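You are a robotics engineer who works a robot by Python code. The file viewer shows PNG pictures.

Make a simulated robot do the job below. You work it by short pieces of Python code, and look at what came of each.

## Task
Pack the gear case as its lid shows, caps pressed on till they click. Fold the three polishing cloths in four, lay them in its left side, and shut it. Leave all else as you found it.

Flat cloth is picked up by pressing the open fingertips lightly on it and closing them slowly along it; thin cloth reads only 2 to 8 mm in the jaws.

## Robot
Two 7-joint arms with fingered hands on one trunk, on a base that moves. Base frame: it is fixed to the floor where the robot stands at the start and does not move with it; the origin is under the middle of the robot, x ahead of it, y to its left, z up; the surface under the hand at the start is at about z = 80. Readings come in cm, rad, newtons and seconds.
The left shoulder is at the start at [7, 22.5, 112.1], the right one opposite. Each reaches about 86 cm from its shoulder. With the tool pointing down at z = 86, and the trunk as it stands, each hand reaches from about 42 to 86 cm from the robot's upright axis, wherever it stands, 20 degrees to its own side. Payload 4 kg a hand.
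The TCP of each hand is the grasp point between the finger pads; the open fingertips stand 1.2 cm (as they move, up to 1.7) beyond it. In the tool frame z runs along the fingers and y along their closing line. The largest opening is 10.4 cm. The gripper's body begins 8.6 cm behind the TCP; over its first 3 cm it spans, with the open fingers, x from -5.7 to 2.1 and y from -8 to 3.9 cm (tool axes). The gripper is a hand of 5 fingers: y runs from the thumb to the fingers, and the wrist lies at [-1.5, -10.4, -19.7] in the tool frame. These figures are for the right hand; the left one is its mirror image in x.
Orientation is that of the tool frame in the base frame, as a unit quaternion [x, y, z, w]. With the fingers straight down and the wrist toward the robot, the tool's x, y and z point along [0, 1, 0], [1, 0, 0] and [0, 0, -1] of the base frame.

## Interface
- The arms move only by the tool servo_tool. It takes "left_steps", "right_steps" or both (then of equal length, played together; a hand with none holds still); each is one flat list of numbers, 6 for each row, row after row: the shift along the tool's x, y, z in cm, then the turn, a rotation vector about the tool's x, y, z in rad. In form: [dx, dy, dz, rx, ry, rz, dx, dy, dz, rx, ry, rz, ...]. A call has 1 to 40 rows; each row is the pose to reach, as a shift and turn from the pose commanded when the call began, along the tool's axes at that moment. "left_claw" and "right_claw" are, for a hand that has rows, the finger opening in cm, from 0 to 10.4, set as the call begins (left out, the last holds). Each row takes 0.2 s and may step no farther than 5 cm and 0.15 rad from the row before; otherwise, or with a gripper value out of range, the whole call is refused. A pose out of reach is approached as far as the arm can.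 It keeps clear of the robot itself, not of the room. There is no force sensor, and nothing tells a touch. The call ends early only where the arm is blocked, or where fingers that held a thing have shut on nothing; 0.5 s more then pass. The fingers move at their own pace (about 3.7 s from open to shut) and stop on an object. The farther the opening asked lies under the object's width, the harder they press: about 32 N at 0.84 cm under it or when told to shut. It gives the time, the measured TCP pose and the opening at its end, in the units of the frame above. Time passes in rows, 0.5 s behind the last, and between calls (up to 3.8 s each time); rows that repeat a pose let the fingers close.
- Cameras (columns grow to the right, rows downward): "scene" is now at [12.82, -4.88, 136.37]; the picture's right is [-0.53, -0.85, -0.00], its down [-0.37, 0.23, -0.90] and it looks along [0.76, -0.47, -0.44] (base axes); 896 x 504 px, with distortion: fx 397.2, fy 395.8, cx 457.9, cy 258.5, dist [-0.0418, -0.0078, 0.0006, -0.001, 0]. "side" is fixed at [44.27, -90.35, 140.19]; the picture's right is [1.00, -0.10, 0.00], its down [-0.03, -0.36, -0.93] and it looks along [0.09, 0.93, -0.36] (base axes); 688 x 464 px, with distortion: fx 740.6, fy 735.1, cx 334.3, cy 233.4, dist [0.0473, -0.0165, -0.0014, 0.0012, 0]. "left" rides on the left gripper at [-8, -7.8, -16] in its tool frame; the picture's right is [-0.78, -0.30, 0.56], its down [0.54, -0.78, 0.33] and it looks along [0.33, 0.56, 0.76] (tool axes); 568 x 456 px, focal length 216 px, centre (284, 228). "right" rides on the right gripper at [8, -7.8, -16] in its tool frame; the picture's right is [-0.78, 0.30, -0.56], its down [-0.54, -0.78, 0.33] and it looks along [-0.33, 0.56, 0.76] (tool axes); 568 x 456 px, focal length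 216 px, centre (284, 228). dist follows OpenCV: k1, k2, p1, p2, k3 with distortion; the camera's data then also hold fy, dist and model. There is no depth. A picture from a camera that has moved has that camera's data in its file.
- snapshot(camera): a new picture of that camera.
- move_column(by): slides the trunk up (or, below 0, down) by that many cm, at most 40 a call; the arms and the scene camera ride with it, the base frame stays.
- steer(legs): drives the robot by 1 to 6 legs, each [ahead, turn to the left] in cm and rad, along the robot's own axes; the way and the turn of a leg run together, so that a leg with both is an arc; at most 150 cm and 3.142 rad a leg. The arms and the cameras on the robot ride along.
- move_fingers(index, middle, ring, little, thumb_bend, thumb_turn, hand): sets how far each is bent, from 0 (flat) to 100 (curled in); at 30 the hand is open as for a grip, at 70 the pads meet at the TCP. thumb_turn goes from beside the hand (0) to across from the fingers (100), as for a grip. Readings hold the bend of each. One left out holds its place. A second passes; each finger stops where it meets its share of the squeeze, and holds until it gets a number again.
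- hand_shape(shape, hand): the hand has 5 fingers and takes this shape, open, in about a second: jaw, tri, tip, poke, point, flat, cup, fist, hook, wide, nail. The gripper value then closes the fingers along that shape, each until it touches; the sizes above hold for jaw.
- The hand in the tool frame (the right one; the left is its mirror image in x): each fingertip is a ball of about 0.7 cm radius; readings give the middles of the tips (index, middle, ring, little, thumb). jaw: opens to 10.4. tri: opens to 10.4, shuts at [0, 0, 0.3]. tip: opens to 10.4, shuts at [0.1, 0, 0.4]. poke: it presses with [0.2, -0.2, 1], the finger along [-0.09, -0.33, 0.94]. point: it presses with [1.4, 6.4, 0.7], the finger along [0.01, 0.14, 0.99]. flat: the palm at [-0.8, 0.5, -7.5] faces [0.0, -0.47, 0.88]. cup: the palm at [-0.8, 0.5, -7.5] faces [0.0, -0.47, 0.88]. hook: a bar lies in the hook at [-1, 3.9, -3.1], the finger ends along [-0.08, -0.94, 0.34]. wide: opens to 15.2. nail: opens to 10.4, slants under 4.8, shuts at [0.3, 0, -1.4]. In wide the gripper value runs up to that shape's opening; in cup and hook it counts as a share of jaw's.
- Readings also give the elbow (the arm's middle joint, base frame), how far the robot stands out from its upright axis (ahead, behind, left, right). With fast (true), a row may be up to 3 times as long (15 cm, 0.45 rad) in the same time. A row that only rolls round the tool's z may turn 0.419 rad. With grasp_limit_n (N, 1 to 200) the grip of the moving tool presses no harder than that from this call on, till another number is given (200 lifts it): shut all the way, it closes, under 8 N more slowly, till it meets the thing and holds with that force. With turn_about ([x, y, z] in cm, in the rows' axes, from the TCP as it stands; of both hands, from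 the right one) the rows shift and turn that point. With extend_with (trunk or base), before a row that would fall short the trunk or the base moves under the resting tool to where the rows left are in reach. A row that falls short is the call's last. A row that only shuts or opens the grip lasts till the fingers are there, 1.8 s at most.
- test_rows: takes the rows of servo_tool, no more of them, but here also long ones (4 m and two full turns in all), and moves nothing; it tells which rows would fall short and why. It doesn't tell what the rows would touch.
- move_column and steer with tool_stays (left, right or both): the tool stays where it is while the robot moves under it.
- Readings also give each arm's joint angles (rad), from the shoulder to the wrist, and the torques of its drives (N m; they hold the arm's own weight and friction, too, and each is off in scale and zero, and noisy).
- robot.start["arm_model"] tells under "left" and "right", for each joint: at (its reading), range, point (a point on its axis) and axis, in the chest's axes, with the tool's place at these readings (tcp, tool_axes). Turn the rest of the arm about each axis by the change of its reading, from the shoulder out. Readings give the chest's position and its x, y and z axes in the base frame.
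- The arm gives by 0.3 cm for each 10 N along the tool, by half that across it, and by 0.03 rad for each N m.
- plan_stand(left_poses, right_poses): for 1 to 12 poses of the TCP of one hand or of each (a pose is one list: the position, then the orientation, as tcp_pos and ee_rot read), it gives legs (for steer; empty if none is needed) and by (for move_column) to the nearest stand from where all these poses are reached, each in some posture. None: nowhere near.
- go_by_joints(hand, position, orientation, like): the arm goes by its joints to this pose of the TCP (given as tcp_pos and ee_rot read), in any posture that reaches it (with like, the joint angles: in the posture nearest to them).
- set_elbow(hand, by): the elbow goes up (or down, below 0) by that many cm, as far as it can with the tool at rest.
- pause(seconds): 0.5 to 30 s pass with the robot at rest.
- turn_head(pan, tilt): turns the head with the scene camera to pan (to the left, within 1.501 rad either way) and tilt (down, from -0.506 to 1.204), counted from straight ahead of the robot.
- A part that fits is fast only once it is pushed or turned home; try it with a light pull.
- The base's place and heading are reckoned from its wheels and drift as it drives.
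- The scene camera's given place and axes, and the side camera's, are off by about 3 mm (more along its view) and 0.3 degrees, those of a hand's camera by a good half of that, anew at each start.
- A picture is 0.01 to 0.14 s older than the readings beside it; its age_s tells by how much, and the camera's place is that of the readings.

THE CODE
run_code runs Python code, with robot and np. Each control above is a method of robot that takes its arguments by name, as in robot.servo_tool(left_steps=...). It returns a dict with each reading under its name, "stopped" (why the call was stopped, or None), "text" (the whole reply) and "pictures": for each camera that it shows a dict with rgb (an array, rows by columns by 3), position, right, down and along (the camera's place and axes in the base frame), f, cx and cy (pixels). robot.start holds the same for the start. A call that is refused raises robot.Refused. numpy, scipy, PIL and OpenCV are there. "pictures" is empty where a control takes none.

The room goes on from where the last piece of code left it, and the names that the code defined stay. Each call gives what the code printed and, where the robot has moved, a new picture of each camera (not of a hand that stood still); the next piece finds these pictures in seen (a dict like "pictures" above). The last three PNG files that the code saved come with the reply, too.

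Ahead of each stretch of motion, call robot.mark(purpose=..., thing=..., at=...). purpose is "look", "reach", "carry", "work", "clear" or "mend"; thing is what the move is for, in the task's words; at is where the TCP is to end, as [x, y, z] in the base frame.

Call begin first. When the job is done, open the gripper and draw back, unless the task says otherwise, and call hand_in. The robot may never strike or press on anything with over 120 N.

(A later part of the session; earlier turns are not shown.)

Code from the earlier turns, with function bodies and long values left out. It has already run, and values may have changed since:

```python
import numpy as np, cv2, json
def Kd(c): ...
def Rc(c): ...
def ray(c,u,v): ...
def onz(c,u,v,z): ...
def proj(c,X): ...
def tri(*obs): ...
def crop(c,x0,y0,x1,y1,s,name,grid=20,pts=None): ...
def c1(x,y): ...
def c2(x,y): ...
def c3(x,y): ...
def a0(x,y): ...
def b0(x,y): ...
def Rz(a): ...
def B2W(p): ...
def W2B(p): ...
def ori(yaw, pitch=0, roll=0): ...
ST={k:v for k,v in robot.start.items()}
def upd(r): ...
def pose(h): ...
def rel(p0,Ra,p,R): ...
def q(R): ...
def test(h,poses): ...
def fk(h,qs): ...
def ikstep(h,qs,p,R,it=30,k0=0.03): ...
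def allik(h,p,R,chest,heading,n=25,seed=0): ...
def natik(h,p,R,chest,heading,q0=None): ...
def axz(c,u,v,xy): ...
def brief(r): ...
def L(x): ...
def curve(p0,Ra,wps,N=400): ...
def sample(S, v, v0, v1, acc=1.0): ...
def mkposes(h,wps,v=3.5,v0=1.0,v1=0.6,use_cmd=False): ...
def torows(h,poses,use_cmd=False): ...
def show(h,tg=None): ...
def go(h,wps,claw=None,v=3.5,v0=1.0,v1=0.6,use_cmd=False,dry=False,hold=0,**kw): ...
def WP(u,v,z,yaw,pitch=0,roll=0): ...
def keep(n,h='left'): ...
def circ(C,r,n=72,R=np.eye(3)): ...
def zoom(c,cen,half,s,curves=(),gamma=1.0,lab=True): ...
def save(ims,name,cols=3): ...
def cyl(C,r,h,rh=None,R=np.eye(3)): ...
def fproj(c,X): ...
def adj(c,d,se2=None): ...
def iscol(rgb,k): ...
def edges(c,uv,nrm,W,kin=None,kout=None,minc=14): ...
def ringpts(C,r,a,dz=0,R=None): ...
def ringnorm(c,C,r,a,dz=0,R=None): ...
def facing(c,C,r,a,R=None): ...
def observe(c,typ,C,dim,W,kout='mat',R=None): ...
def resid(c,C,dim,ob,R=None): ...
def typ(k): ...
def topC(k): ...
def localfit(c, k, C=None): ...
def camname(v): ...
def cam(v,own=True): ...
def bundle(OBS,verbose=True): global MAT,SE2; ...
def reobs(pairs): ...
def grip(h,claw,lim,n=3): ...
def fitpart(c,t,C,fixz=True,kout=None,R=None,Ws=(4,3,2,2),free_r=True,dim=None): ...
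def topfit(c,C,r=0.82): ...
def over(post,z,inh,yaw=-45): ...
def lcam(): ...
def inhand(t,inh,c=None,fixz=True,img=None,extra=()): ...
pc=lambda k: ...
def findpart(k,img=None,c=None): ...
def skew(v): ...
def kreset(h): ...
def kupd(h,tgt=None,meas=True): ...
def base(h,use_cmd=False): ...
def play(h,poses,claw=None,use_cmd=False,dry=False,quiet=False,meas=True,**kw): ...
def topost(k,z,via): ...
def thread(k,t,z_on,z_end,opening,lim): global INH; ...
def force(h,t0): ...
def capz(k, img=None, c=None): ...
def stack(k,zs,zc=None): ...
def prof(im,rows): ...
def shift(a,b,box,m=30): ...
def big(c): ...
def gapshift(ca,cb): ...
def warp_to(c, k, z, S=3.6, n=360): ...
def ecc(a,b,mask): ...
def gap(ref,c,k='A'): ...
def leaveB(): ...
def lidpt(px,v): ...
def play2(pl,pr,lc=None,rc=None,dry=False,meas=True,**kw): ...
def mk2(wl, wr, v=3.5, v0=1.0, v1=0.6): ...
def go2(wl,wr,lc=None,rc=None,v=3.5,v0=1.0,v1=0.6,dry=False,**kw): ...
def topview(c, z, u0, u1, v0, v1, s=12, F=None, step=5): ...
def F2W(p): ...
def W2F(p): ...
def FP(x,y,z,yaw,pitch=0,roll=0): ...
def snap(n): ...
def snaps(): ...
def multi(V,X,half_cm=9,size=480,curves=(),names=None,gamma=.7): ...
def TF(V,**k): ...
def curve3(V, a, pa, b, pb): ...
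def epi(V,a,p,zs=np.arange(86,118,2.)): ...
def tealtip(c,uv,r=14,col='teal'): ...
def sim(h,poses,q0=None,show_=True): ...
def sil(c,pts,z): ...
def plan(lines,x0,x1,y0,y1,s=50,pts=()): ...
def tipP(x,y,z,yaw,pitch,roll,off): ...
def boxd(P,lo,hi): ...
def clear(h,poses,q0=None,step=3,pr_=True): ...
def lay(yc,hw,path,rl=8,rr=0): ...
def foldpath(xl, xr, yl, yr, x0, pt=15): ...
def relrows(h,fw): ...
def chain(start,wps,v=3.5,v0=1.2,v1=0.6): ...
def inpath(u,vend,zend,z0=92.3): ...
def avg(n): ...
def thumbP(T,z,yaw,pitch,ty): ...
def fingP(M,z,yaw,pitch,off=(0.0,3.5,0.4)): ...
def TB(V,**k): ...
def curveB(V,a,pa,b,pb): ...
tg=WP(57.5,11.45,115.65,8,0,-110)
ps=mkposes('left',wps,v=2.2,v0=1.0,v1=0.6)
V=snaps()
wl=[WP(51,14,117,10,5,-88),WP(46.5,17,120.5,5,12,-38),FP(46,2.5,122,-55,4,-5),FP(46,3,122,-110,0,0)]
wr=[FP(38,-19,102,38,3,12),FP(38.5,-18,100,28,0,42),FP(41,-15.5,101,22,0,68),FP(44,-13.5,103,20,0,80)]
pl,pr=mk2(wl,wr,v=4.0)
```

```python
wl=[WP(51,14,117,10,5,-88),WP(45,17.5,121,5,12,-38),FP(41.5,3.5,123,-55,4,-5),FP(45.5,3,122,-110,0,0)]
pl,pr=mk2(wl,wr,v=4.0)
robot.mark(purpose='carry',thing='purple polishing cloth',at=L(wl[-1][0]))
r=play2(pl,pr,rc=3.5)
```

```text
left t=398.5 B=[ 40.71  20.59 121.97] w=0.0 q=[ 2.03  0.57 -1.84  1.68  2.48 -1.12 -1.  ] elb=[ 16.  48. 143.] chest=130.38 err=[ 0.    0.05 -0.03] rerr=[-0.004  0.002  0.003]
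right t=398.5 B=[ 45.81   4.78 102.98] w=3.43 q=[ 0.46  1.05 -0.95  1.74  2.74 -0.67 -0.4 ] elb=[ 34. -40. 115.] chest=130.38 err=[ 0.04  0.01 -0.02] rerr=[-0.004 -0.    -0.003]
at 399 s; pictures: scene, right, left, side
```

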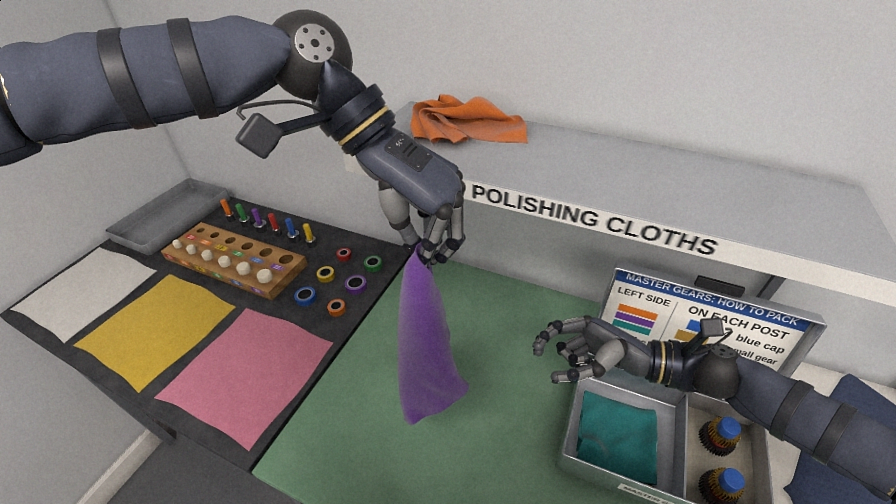

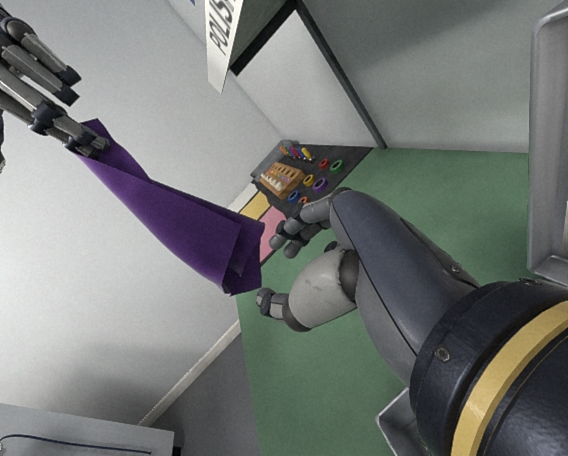

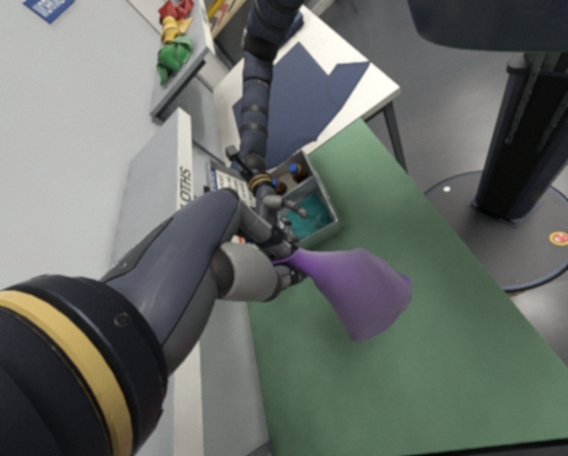

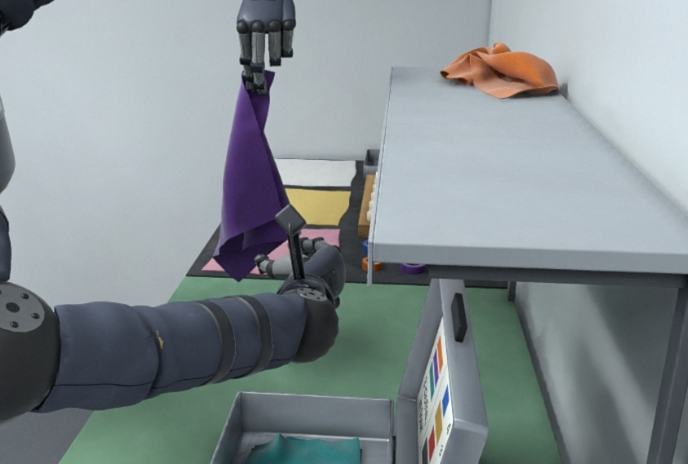

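```python
V=snaps()
save(multi(V,F2W([45,2,104]),half_cm=14,size=720),'a.png',2)
```

```text
at 401 s; pictures: a.png
```

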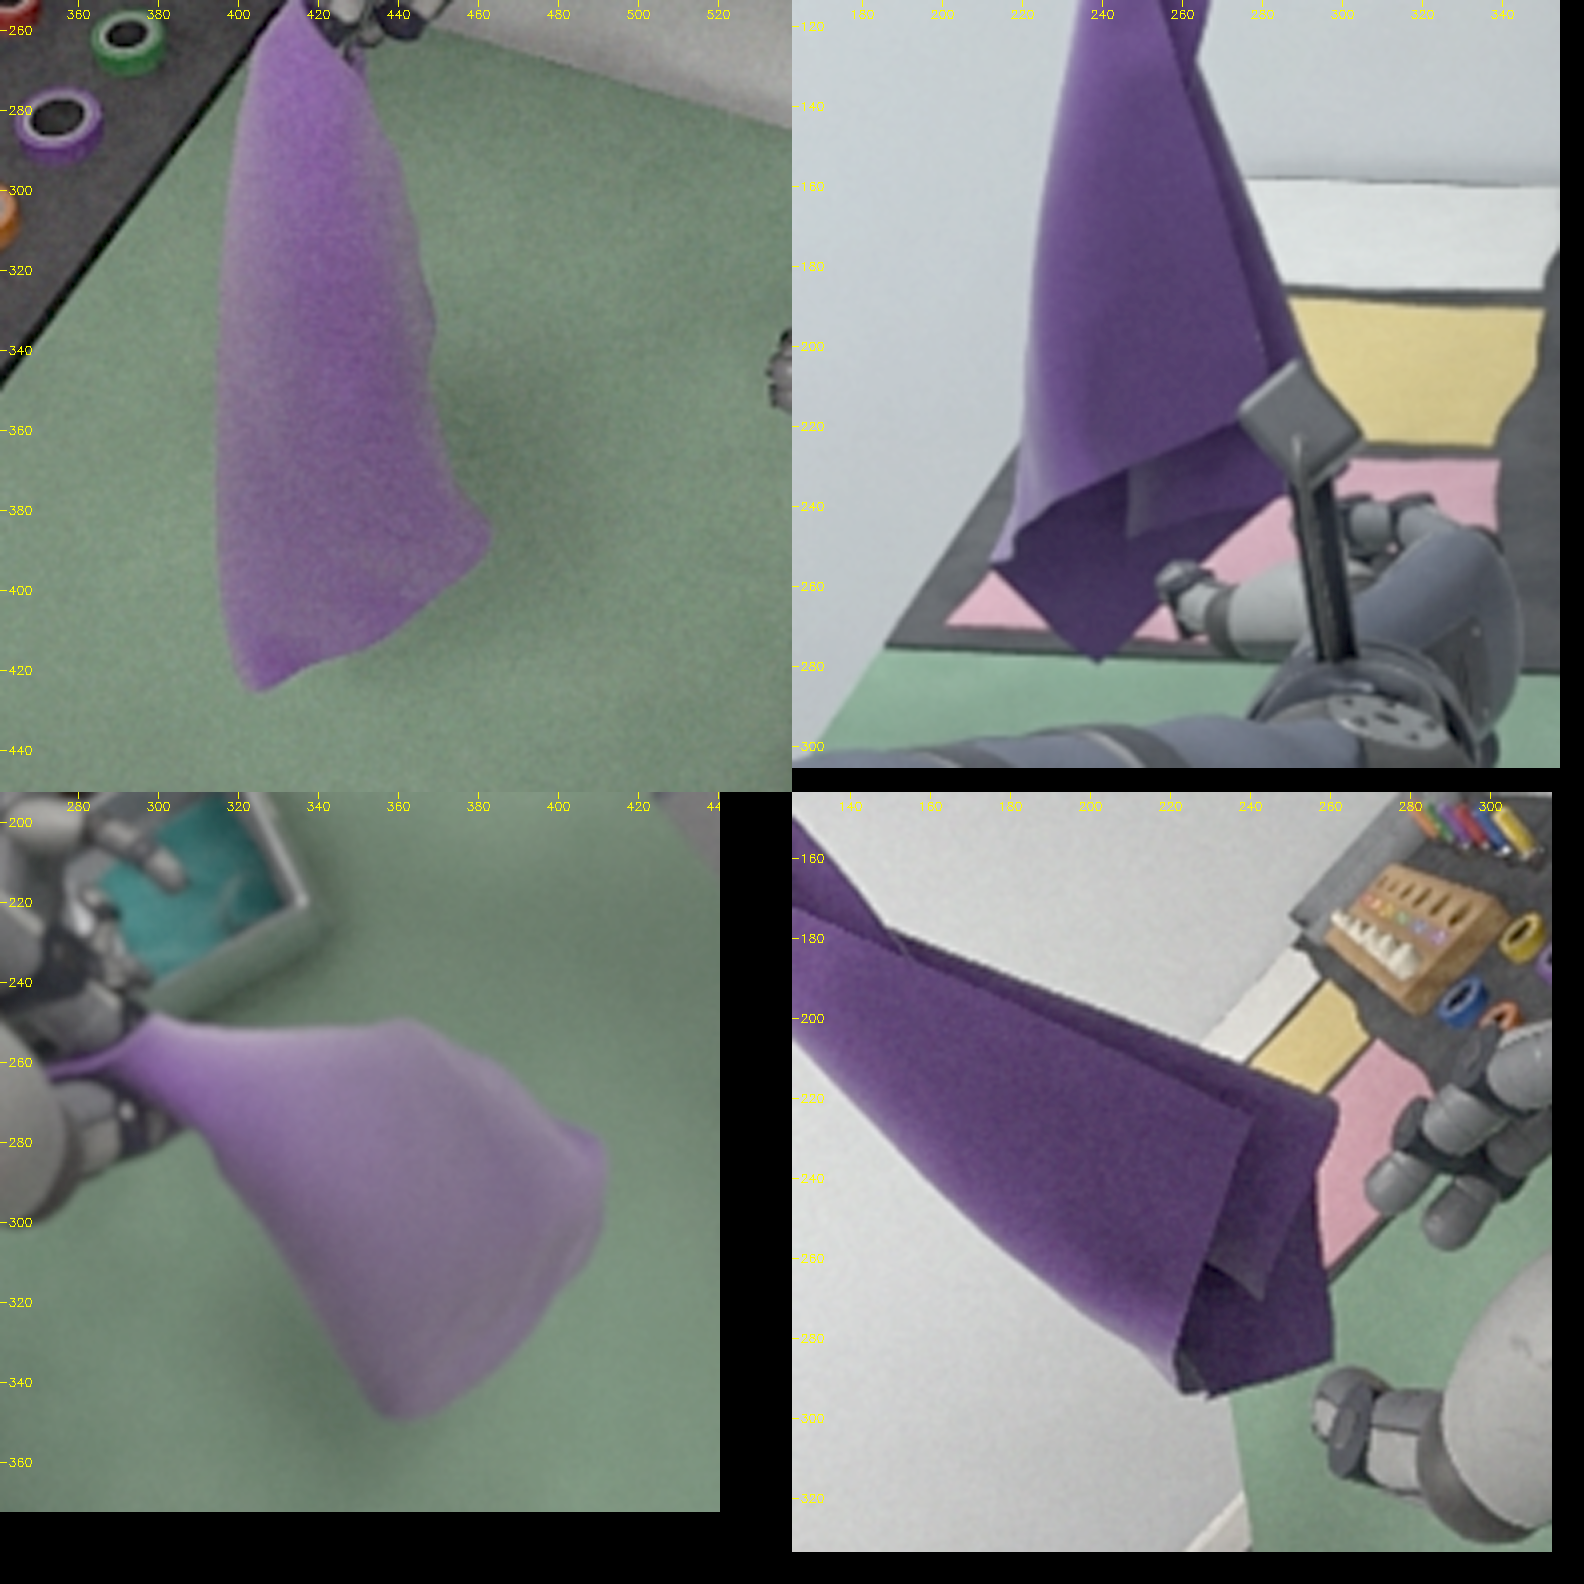

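```python
V=snaps()
save([zoom(V['scene'],(435,360),70,5,gamma=.7),zoom(V['side'],(255,225),60,6,gamma=.5),zoom(V['left'],(365,295),60,6,gamma=.8),zoom(V['right'],(225,245),60,6,gamma=.5)],'a.png',2)
```

```text
at 405 s; pictures: a.png
```

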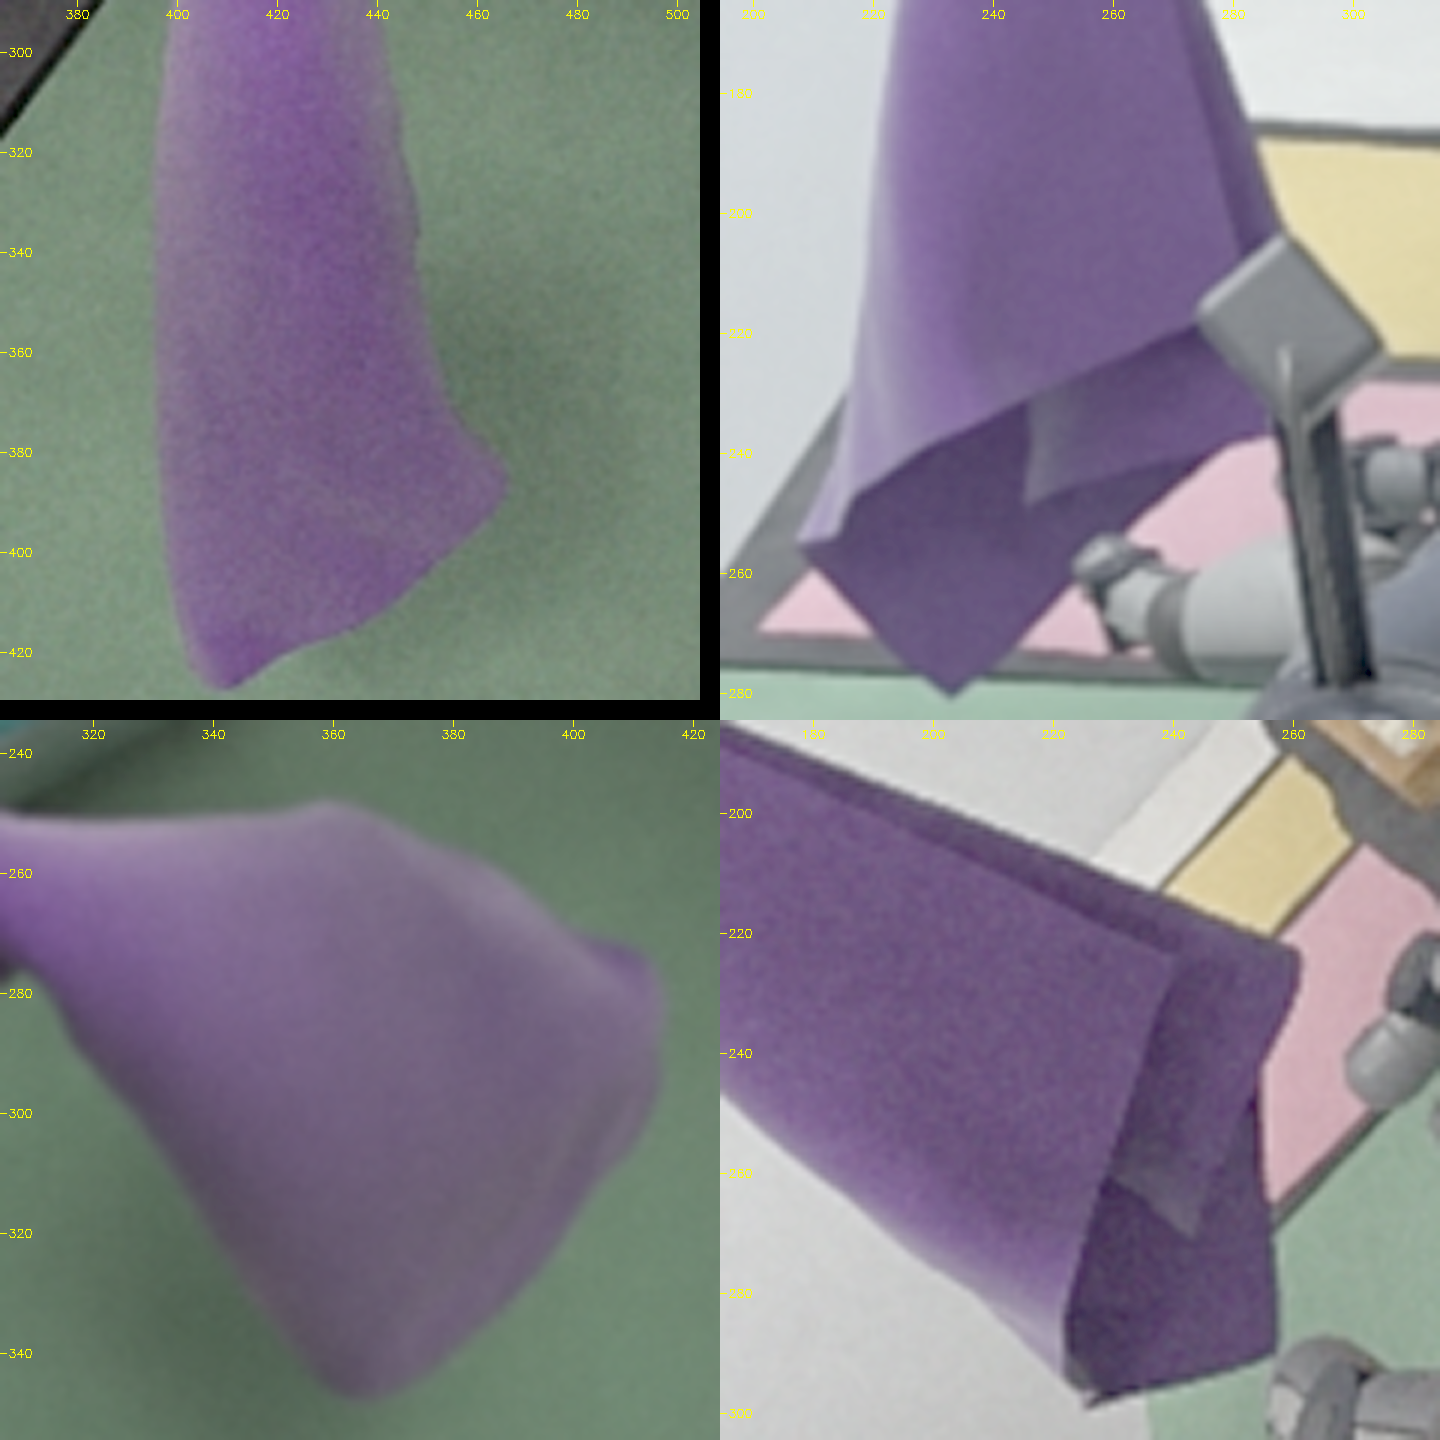

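```python
print('C1');TF(V,side=(282.5,214),right=(240.5,223.5));TF(V,scene=(448,335),right=(240.5,223.5));TF(V,left=(360,248),right=(240.5,223.5))
print('Cb');TF(V,side=(246,248.5),right=(243.5,271))
print('Cc');TF(V,side=(233,281),right=(257.5,290.5))
print('fold');TF(V,side=(208,256),right=(225,299));TF(V,scene=(409,427),right=(225,299))
print('bottom edge of outer flap')
e=curve3(V,'side',[(273,217.5),(260,223.5),(246,230.5),(230,238),(218,246)],'right',[(240.5,223.5),(235,240),(230,257),(225,272),(222,286),(223,296)])
print('side edge')
e2=curve3(V,'side',[(280,204),(277,190),(271,167),(262,135)],'right',[(240.5,223.5),(200,205),(170,192),(150,180),(125,172)])
print('inner flap bottom')
e3=curve3(V,'side',[(258,245),(272,241),(282,237)],'right',[(243.5,271),(250,252),(256,238),(261,227)])
```

```text
C1
[ 49.19   4.43 102.06] [0.03, 0.03]
[ 48.47   0.93 103.29] [0.04, 0.04]
[ 43.8   -1.45 104.12] [4.03, 4.03]
Cb
[42.99  2.37 97.9 ] [0.05, 0.05]
Cc
[41.62  7.47 90.53] [0.01, 0.01]
fold
[37.72  5.65 96.18] [0.1, 0.1]
[37.71  6.49 95.94] [0.11, 0.11]
bottom edge of outer flap
(273, 217.5) [ 47.8   5.1 101.4] 0.01
(260, 223.5) [ 45.4   3.3 101.3] 0.01
(246, 230.5) [ 42.8   0.9 101.4] 0.01
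(230, 238) [ 40.4   0.6 100.6] 0.0
(218, 246) [38.8  1.9 99. ] 0.0
side edge
(280, 204) [ 49.2   6.2 103. ] 0.01
(277, 190) [ 47.2  -0.6 107.6] 0.0
(271, 167) [ 45.3  -5.6 112.6] 0.0
(262, 135) [ 46.3   3.8 114.6] 0.0
inner flap bottom
(258, 245) [45.3  5.  97.2] 0.0
(272, 241) [48.4  8.6 96.1] 0.01
(282, 237) [48.9  4.3 98.4] 0.01
at 405 s; pictures: none, as the robot has not moved
```

```python
off=(0,2.43,0.41)
wl=[FP(43,4,122,-130),FP(41,5,122,-150)]
wr=[tipP(46.8,-8,105,28,0,82,off),tipP(47.3,-3.5,106,35,0,84,off)]
pl,pr=mk2(wl,wr,v=2.6,v0=0.8,v1=0.5)
clear('left',pl,pr_=False);clear('right',pr)
robot.mark(purpose='reach',thing='purple polishing cloth',at=L(wr[-1][0]))
r=play2(pl,pr)
```

```text
left min clearance [14.6 34.7]
0 [ 44.1 -13.1 103.3] [ 0.45  1.03 -0.91  1.73  2.69 -0.7  -0.36] e 0.0 elbB [ 34. -40. 114.] shelf 6.6 lid 8.1
3 [ 44.7 -10.5 104.7] [ 0.49  0.92 -0.86  1.69  2.54 -0.79 -0.21] e 0.0 elbB [ 35. -37. 112.] shelf 5.2 lid 7.4
6 [ 45.2  -7.7 105.6] [ 0.53  0.81 -0.83  1.63  2.43 -0.88 -0.11] e 0.0 elbB [ 36. -34. 110.] shelf 4.2 lid 6.3
9 [ 45.5  -5.5 106. ] [ 0.54  0.71 -0.8   1.58  2.35 -0.95 -0.04] e 0.0 elbB [ 36. -31. 109.] shelf 3.6 lid 5.7
10 [ 45.5  -5.2 106. ] [ 0.54  0.69 -0.78  1.57  2.33 -0.97 -0.03] e 0.0 elbB [ 36. -31. 109.] shelf 3.6 lid 5.6
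right min clearance [3.6 5.6]
left t=407.6 B=[ 35.81  20.67 122.05] w=0.0 q=[ 1.94  0.49 -1.72  1.62  2.54 -1.54 -1.51] elb=[ 19.  47. 141.] chest=130.39 err=[0.03 0.05 0.05] rerr=[0.    0.002 0.002]
right t=407.6 B=[ 44.    12.95 106.09] w=3.43 q=[ 0.62  0.74 -0.92  1.57  2.46 -0.91 -0.11] elb=[ 38. -32. 110.] chest=130.39 err=[ 0.03 -0.03  0.05] rerr=[ 0.     0.003 -0.   ]
at 408 s; pictures: scene, right, left, side
```

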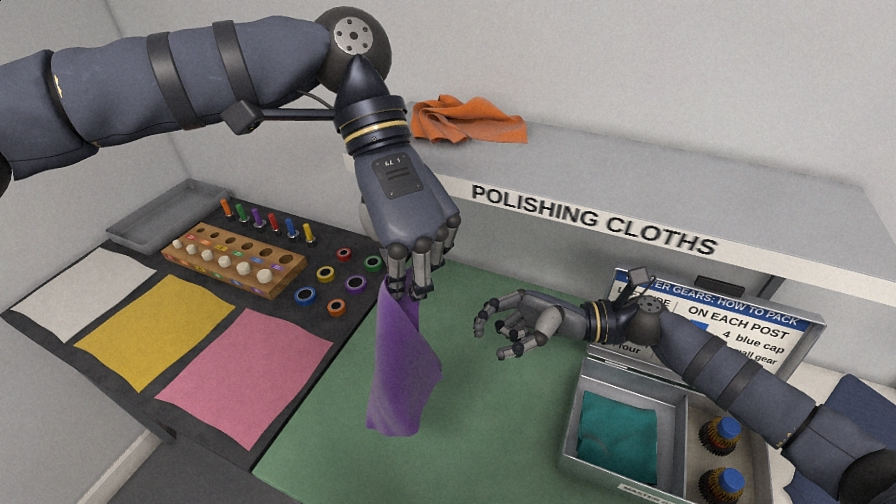

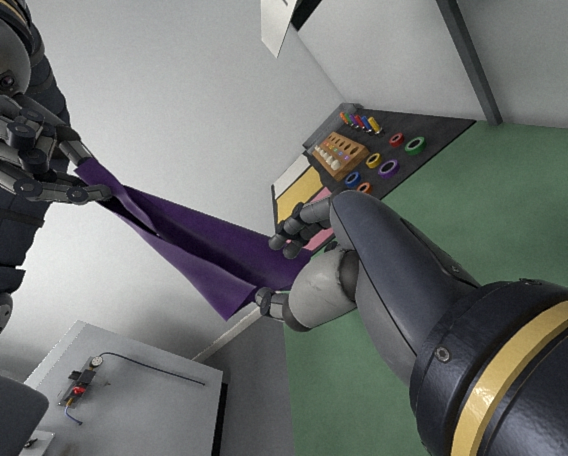

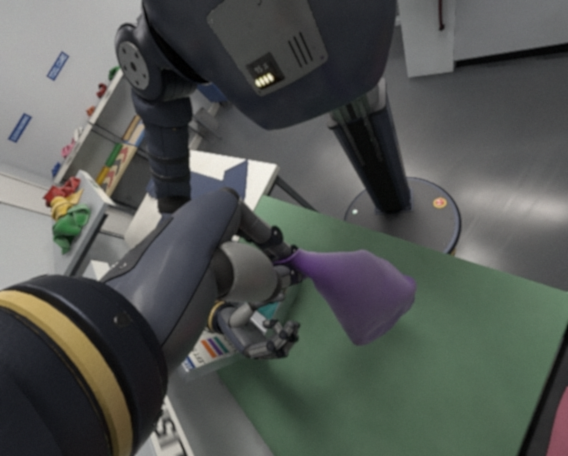

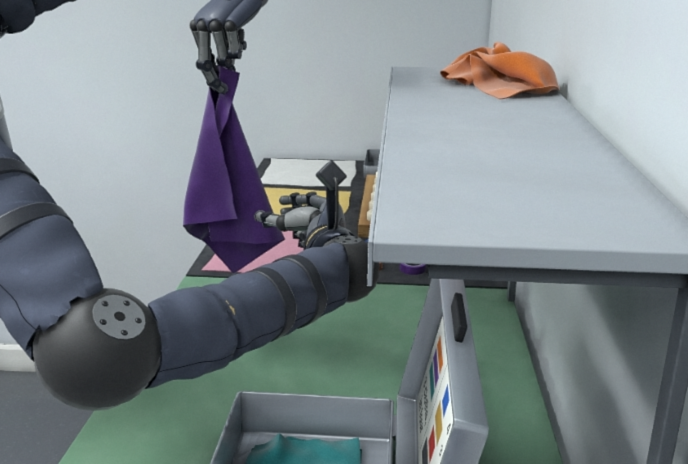

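```python
V=snaps()
save(multi(V,F2W([41.5,3,103]),half_cm=10,size=720,gamma=.55),'a.png',2)
```

```text
at 410 s; pictures: a.png
```

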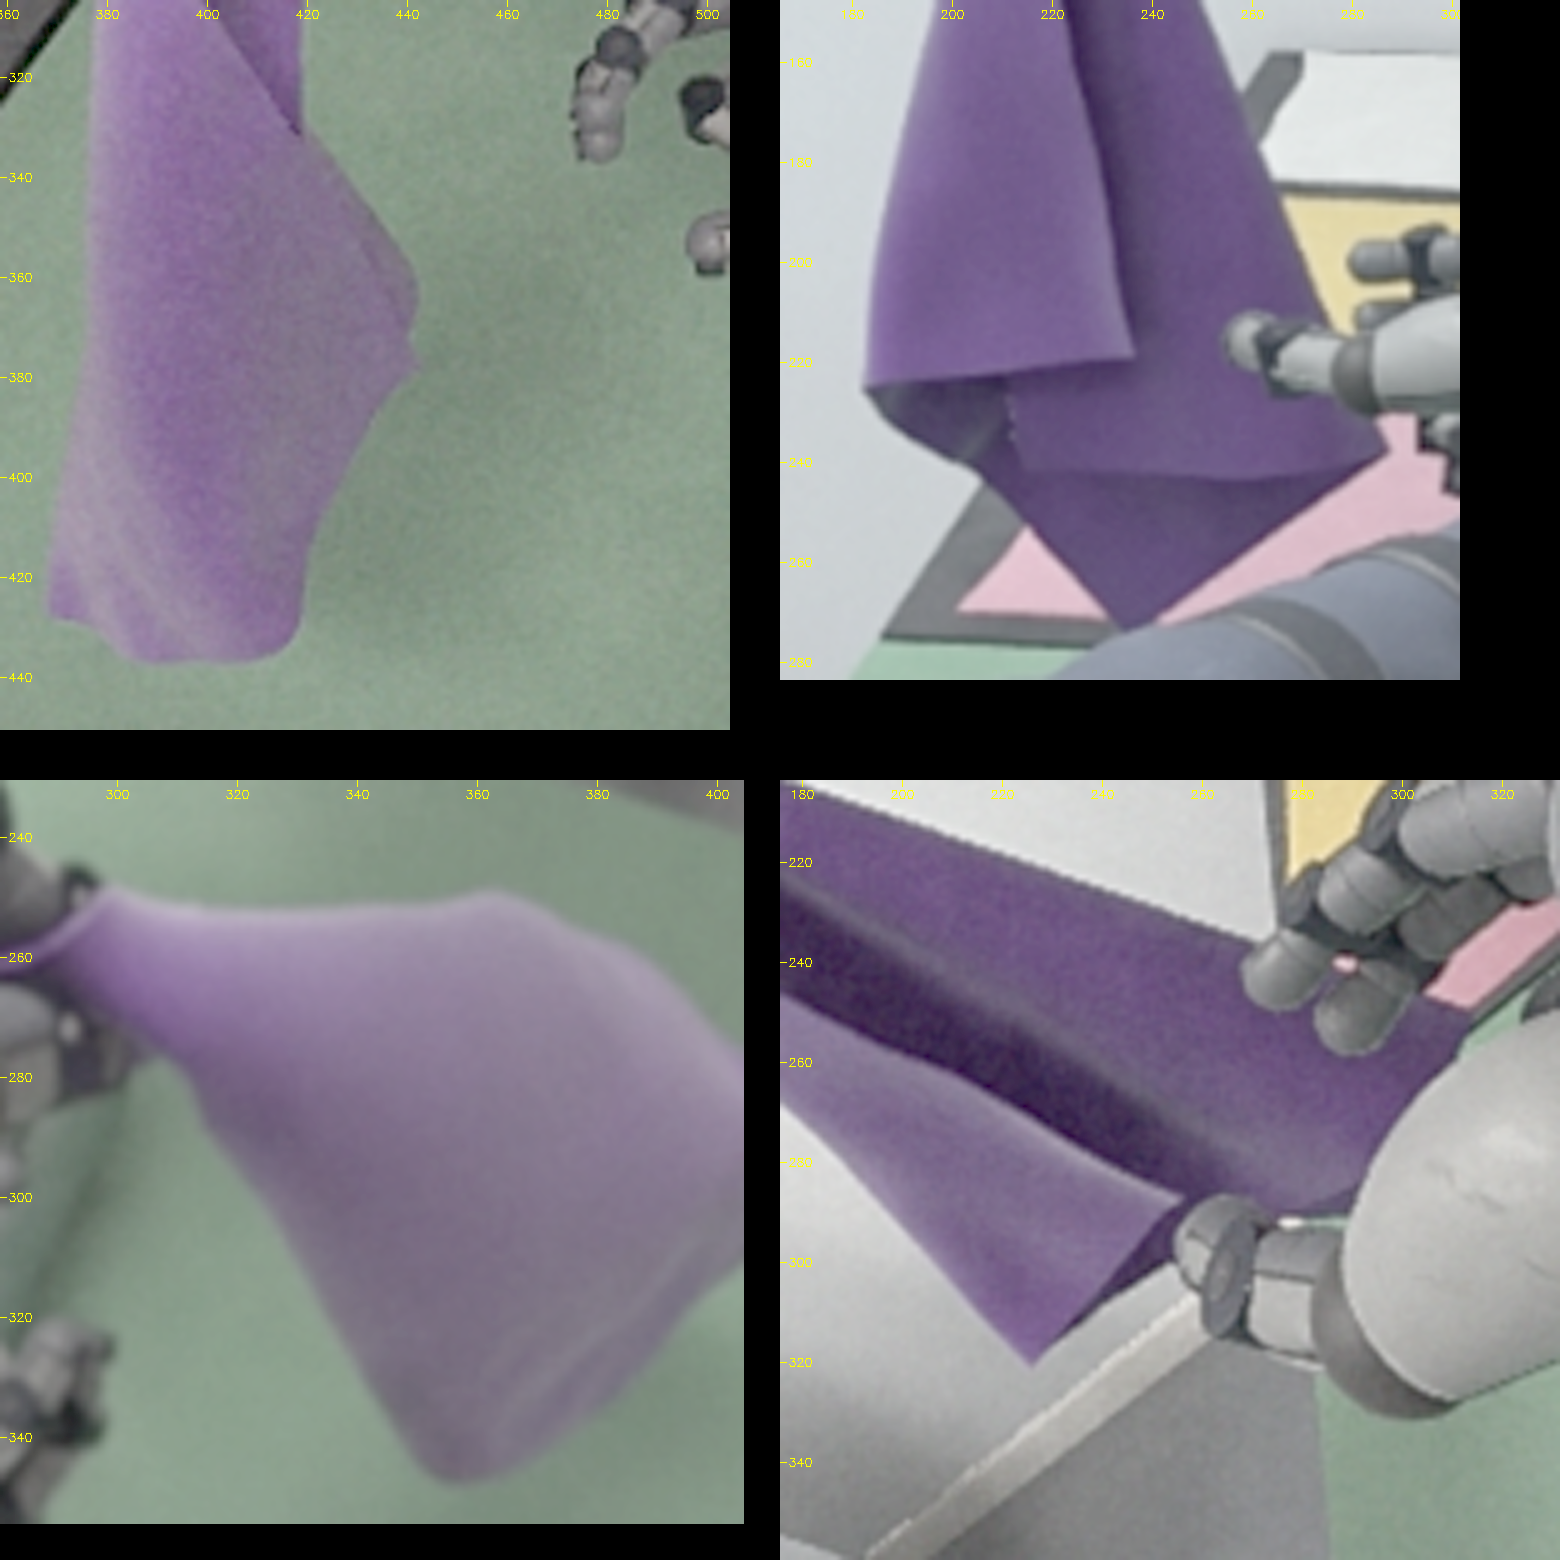

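```python
V=snaps()
save([zoom(V['scene'],(415,385),60,6,gamma=.7),zoom(V['side'],(230,215),60,6,gamma=.5),zoom(V['left'],(365,285),60,6,gamma=.8),zoom(V['right'],(240,275),60,6,gamma=.5)],'a.png',2)
```

```text
at 413 s; pictures: a.png
```

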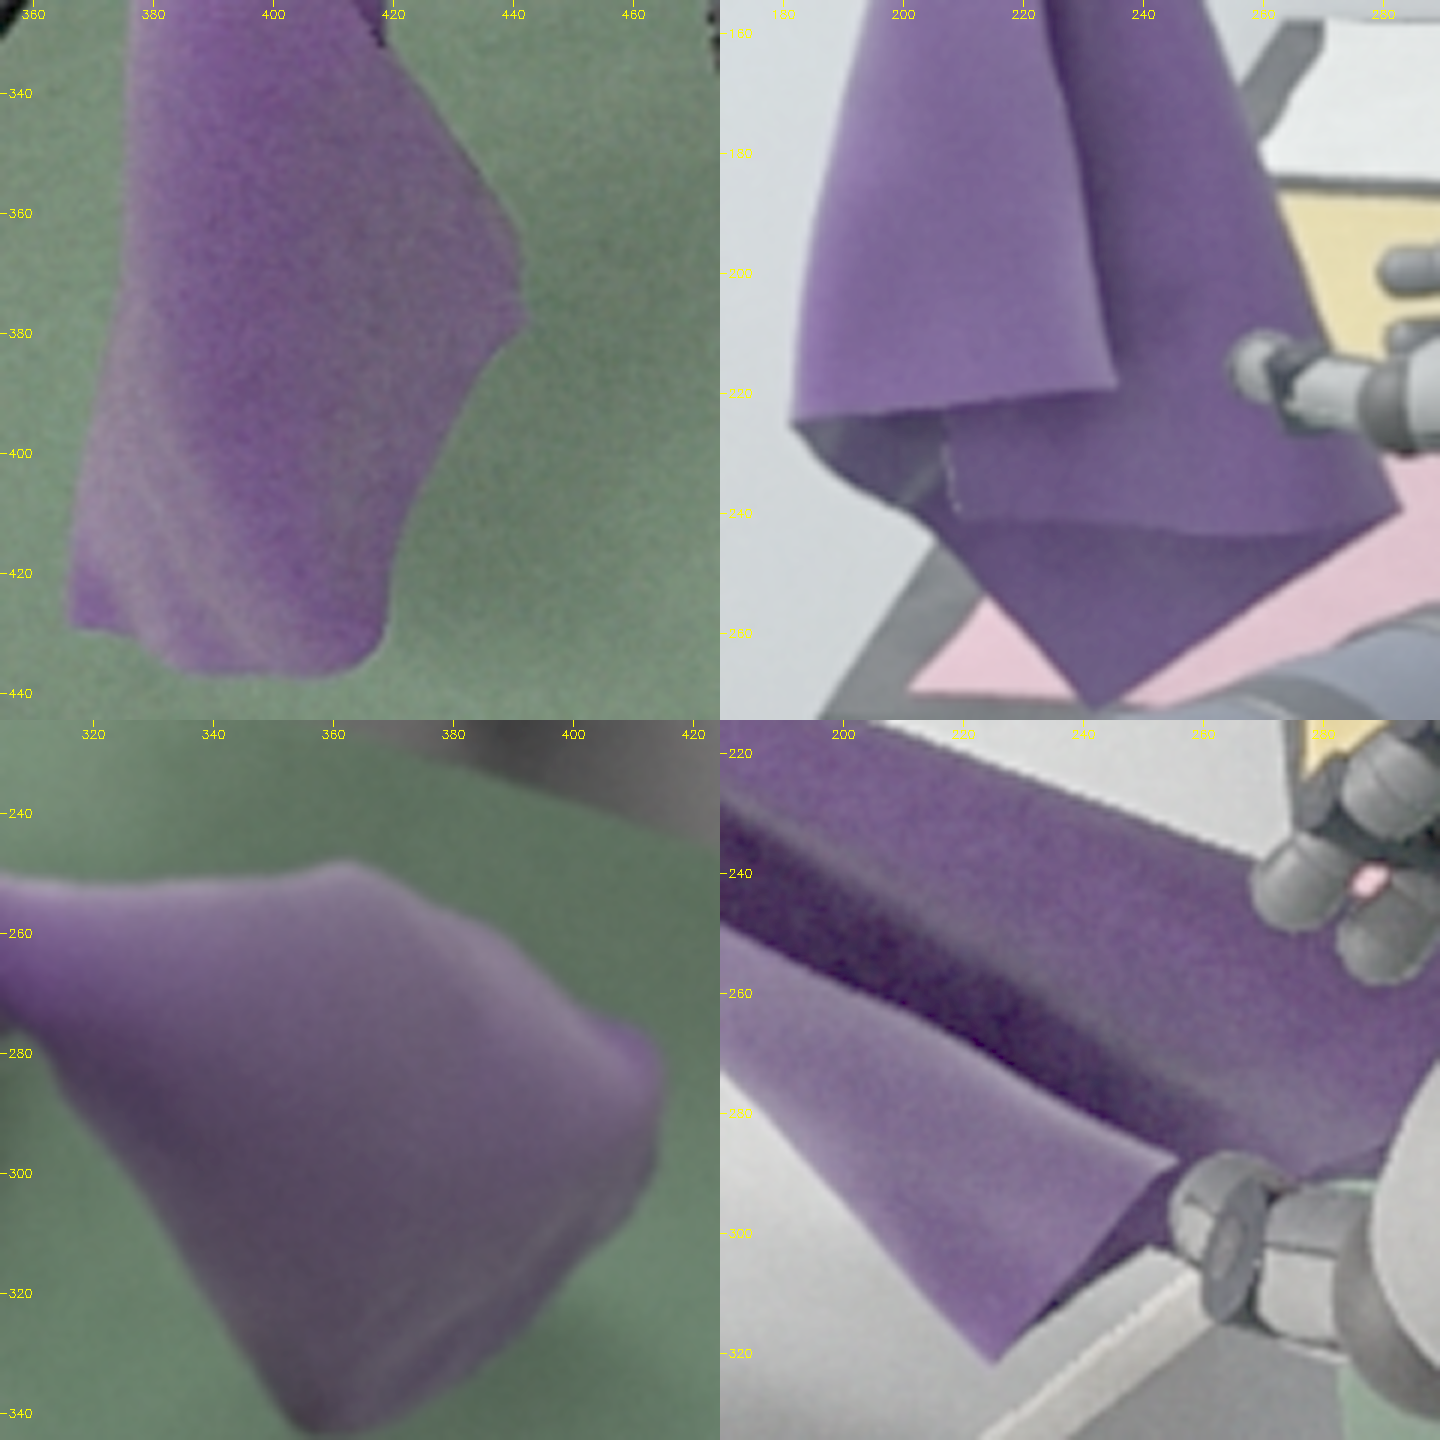

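```python
C1=TF(V,scene=(442.5,378),side=(236,219),right=(256,287.5))
print('bottom edge (side/right)')
e=curve3(V,'side',[(228,219.7),(220,220.5),(210,222),(200,223),(190,224),(182,225)],'right',[(256,287.5),(248,295),(240,304),(232,313),(225,322)])
print('bottom edge (scene/side)')
e=curve3(V,'scene',[(436,385),(430,395),(424,406),(420,418),(418,430),(412,437)],'side',[(236,219),(220,220.5),(200,223),(182,225)])
print('side edge')
e2=curve3(V,'side',[(233.5,208),(231.5,197),(229,183),(226,168),(223,152)],'right',[(256,287.5),(240,280),(220,269),(200,260),(180,249),(160,238)])
print('inner');TF(V,side=(209.5,241),right=(252,302));TF(V,side=(284,239.5),right=(313,249))
e3=curve3(V,'side',[(225,241.5),(240,243),(255,244),(270,242)],'right',[(252,302),(262,299),(276,291),(290,285),(305,265),(313,249)])
```

```text
[ 41.49   1.57 103.09] [0.04, 0.07, 0.08]
bottom edge (side/right)
(228, 219.7) [ 40.5   2.3 102.8] 0.0
(220, 220.5) [ 39.5   3.1 102.6] 0.0
(210, 222) [ 38.2   4.2 102.1] 0.0
(200, 223) [ 36.8   4.8 101.8] 0.0
(190, 224) [ 35.4   5.5 101.6] 0.0
(182, 225) [ 34.3   5.8 101.5] 0.0
bottom edge (scene/side)
(436, 385) [ 40.6   2.5 102.8] 0.01
(430, 395) [ 39.3   3.3 102.5] 0.01
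(424, 406) [ 37.9   4.  102.2] 0.01
(420, 418) [ 36.4   4.5 102. ] 0.01
(418, 430) [ 34.8   4.6 101.9] 0.01
(412, 437) [ 34.2   5.4 101.6] 0.1
side edge
(233.5, 208) [ 41.3   1.5 104.8] 0.01
(231.5, 197) [ 41.1   1.8 106.4] 0.03
(229, 183) [ 40.9   2.2 108.4] 0.02
(226, 168) [ 40.6   2.4 110.6] 0.02
(223, 152) [ 40.4   2.9 112.8] 0.01
inner
[38.01  6.49 98.83] [0.65, 0.65]
[49.55  5.2  97.46] [0.08, 0.08]
(225, 241.5) [40.5  6.2 97.9] 0.0
(240, 243) [42.4  4.3 98.2] 0.02
(255, 244) [44.6  3.4 98.1] 0.0
(270, 242) [46.8  3.1 98.3] 0.02
at 413 s; pictures: none, as the robot has not moved
```

```python
wps=[tipP(44.4,0.0,105.9,33,0,82,off),tipP(42.0,2.1,105.55,32,0,81,off),tipP(39.7,3.85,105.2,32,0,81,off)]
robot.mark(purpose='reach',thing='purple polishing cloth',at=L(wps[-1][0]))
r=go('right',wps,v=1.5,v0=0.8,v1=0.5)
V=snaps();p,R=pose('right');tips=np.array(ST['right_fingertips'])
save([zoom(V['scene'],(435,378),45,8,[p+tips@R.T],gamma=.7),zoom(V['right'],(280,255),45,8,[p+tips@R.T],gamma=.5)],'a.png',2)
```

```text
right t=414.5 B=[ 33.93  16.78 105.34] w=3.43 q=[ 0.56  0.77 -1.07  1.91  2.26 -0.52  0.01] elb=[ 36. -33. 110.] chest=130.39 err=[-0.04 -0.05  0.08] rerr=[0.003 0.003 0.005]
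at 415 s; pictures: scene, right, side, a.png
```

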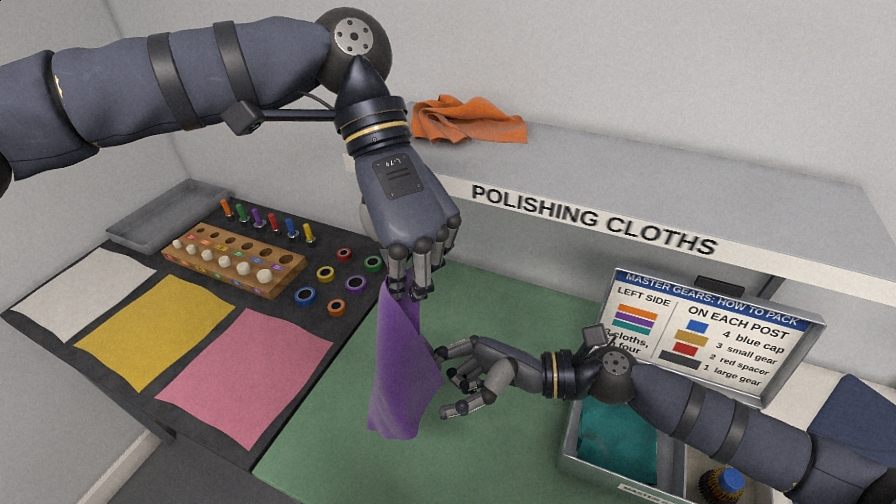

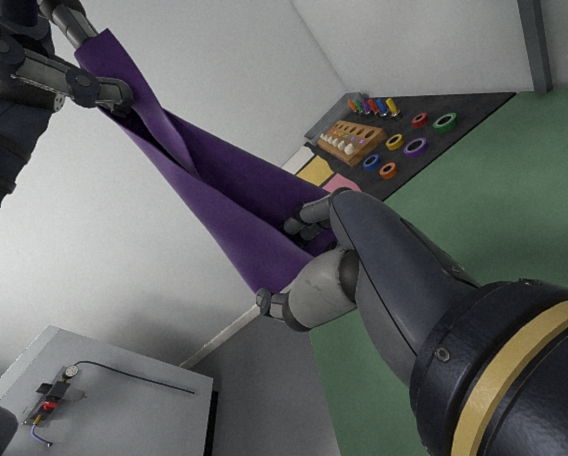

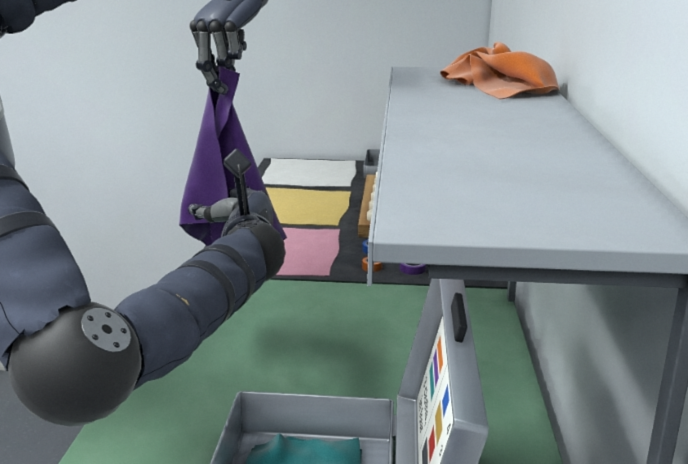

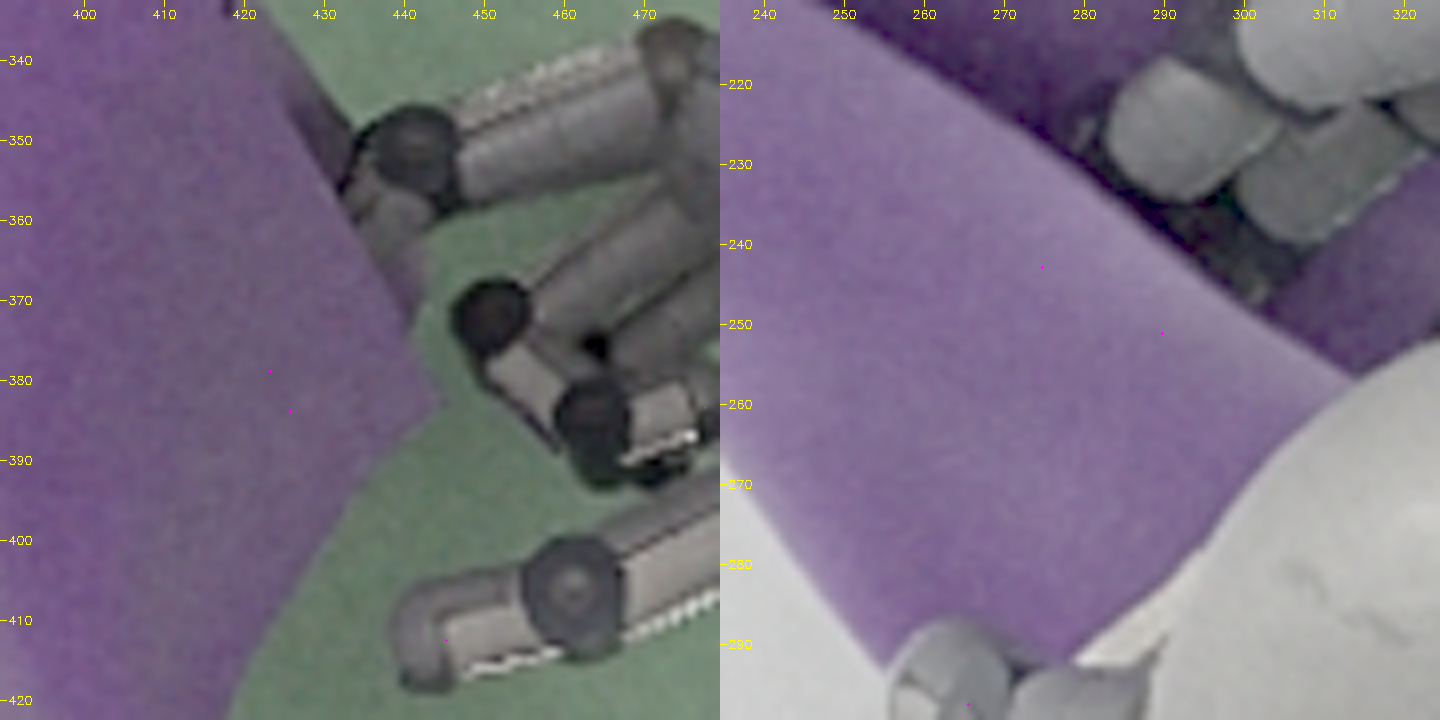

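```python
p,R=base('right');tg=(p+R@np.array([0.1,1.1,0.1]),R)
robot.mark(purpose='reach',thing='purple polishing cloth',at=L(tg[0]))
r=play('right',[(p+(tg[0]-p)*t,R) for t in (0.25,0.5,0.75,1,1,1,1)],claw=0,grasp_limit_n=20)
print(r['right_fingertips'],W2F(pose('right')[0]))
V=snaps();save([zoom(V['scene'],(435,378),45,8,gamma=.7),zoom(V['right'],(280,255),45,8,gamma=.5)],'a.png',2)
yc=2.2;hw=10.05
wl=[FP(42,7,121,-120),FP(42.5,10,116.5,-78,-3),FP(39,yc+hw,108.5,-42,-11,5)]
wr=[FP(41,-1.5,105,37,0,70),FP(42,-5.5,106.5,42,-3,38),FP(39,yc-hw,108.5,42,-11,0)]
pl,pr=mk2(wl,wr,v=3.8)
print([round(float(np.linalg.norm(a[0]-b[0])),1) for a,b in zip(pl,pr)])
clear('left',pl,step=5);clear('right',pr,step=5)
```

```text
right t=417.1 B=[ 34.5   17.76 105.35] w=0.0 q=[ 0.58  0.74 -1.08  1.88  2.26 -0.53  0.03] elb=[ 37. -32. 110.] chest=130.39 err=[ 0.   -0.02 -0.03] rerr=[0.001 0.002 0.002]
[[0.9, 0.21, 0.42], [-0.72, 0.29, 0.46], [-2.49, -0.76, -5.51], [-3.64, -0.81, -6.2], [0.01, -0.93, 0.4]] [ 38.69884564   2.8641833  105.35      ]
[17.1, 17.3, 17.5, 17.7, 18.0, 18.2, 18.4, 18.4, 18.5, 18.5, 18.5, 18.4, 18.5, 18.6, 18.8, 19.1, 19.4, 19.7, 19.9, 20.1]
0 [ 41.1   5.2 122. ] [ 1.92  0.51 -1.7   1.63  2.52 -1.52 -1.46] e 0.0 elbB [ 18.  48. 140.] shelf 18.6 lid 38.0
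5 [ 42.1   7.2 120.8] [ 1.88  0.72 -1.65  1.81  2.36 -1.27 -1.01] e 0.0 elbB [ 13.  52. 138.] shelf 18.3 lid 38.3
10 [ 42.6   9.7 117.3] [ 1.89  0.9  -1.72  2.05  2.01 -1.   -0.38] e 0.0 elbB [  8.  54. 137.] shelf 17.3 lid 38.4
15 [ 40.6  11.5 111.5] [ 1.9   0.92 -1.85  2.3   1.43 -1.    0.49] e 0.0 elbB [  7.  54. 137.] shelf 18.9 lid 38.4
19 [ 39.   12.2 108.5] [ 1.81  0.89 -1.85  2.38  1.21 -1.14  0.83] e 0.0 elbB [  9.  54. 135.] shelf 20.6 lid 39.0
left min clearance [17.3 38. ]
0 [ 39.    2.4 105.3] [ 0.58  0.75 -1.07  1.87  2.23 -0.55  0.04] e 0.0 elbB [ 37. -32. 110.] shelf 12.6 lid 15.4
5 [ 41.1  -1.8 105. ] [ 0.68  0.81 -1.02  1.83  2.09 -0.74  0.11] e 0.0 elbB [ 39. -33. 112.] shelf 6.6 lid 11.9
10 [ 42.1  -5.  106.2] [ 0.95  0.88 -1.13  1.97  1.71 -0.89  0.36] e 0.0 elbB [ 42. -33. 118.] shelf 4.6 lid 16.1
15 [ 40.4  -7.2 107.8] [ 1.22  0.82 -1.26  2.21  1.28 -1.23  0.68] e 0.0 elbB [ 45. -31. 123.] shelf 7.9 lid 20.0
19 [ 39.   -7.9 108.5] [ 1.33  0.74 -1.33  2.3   1.17 -1.42  0.78] e 0.0 elbB [ 46. -28. 125.] shelf 6.9 lid 20.2
right min clearance [ 3.9 11.9]
at 418 s; pictures: scene, right, side, a.png
```

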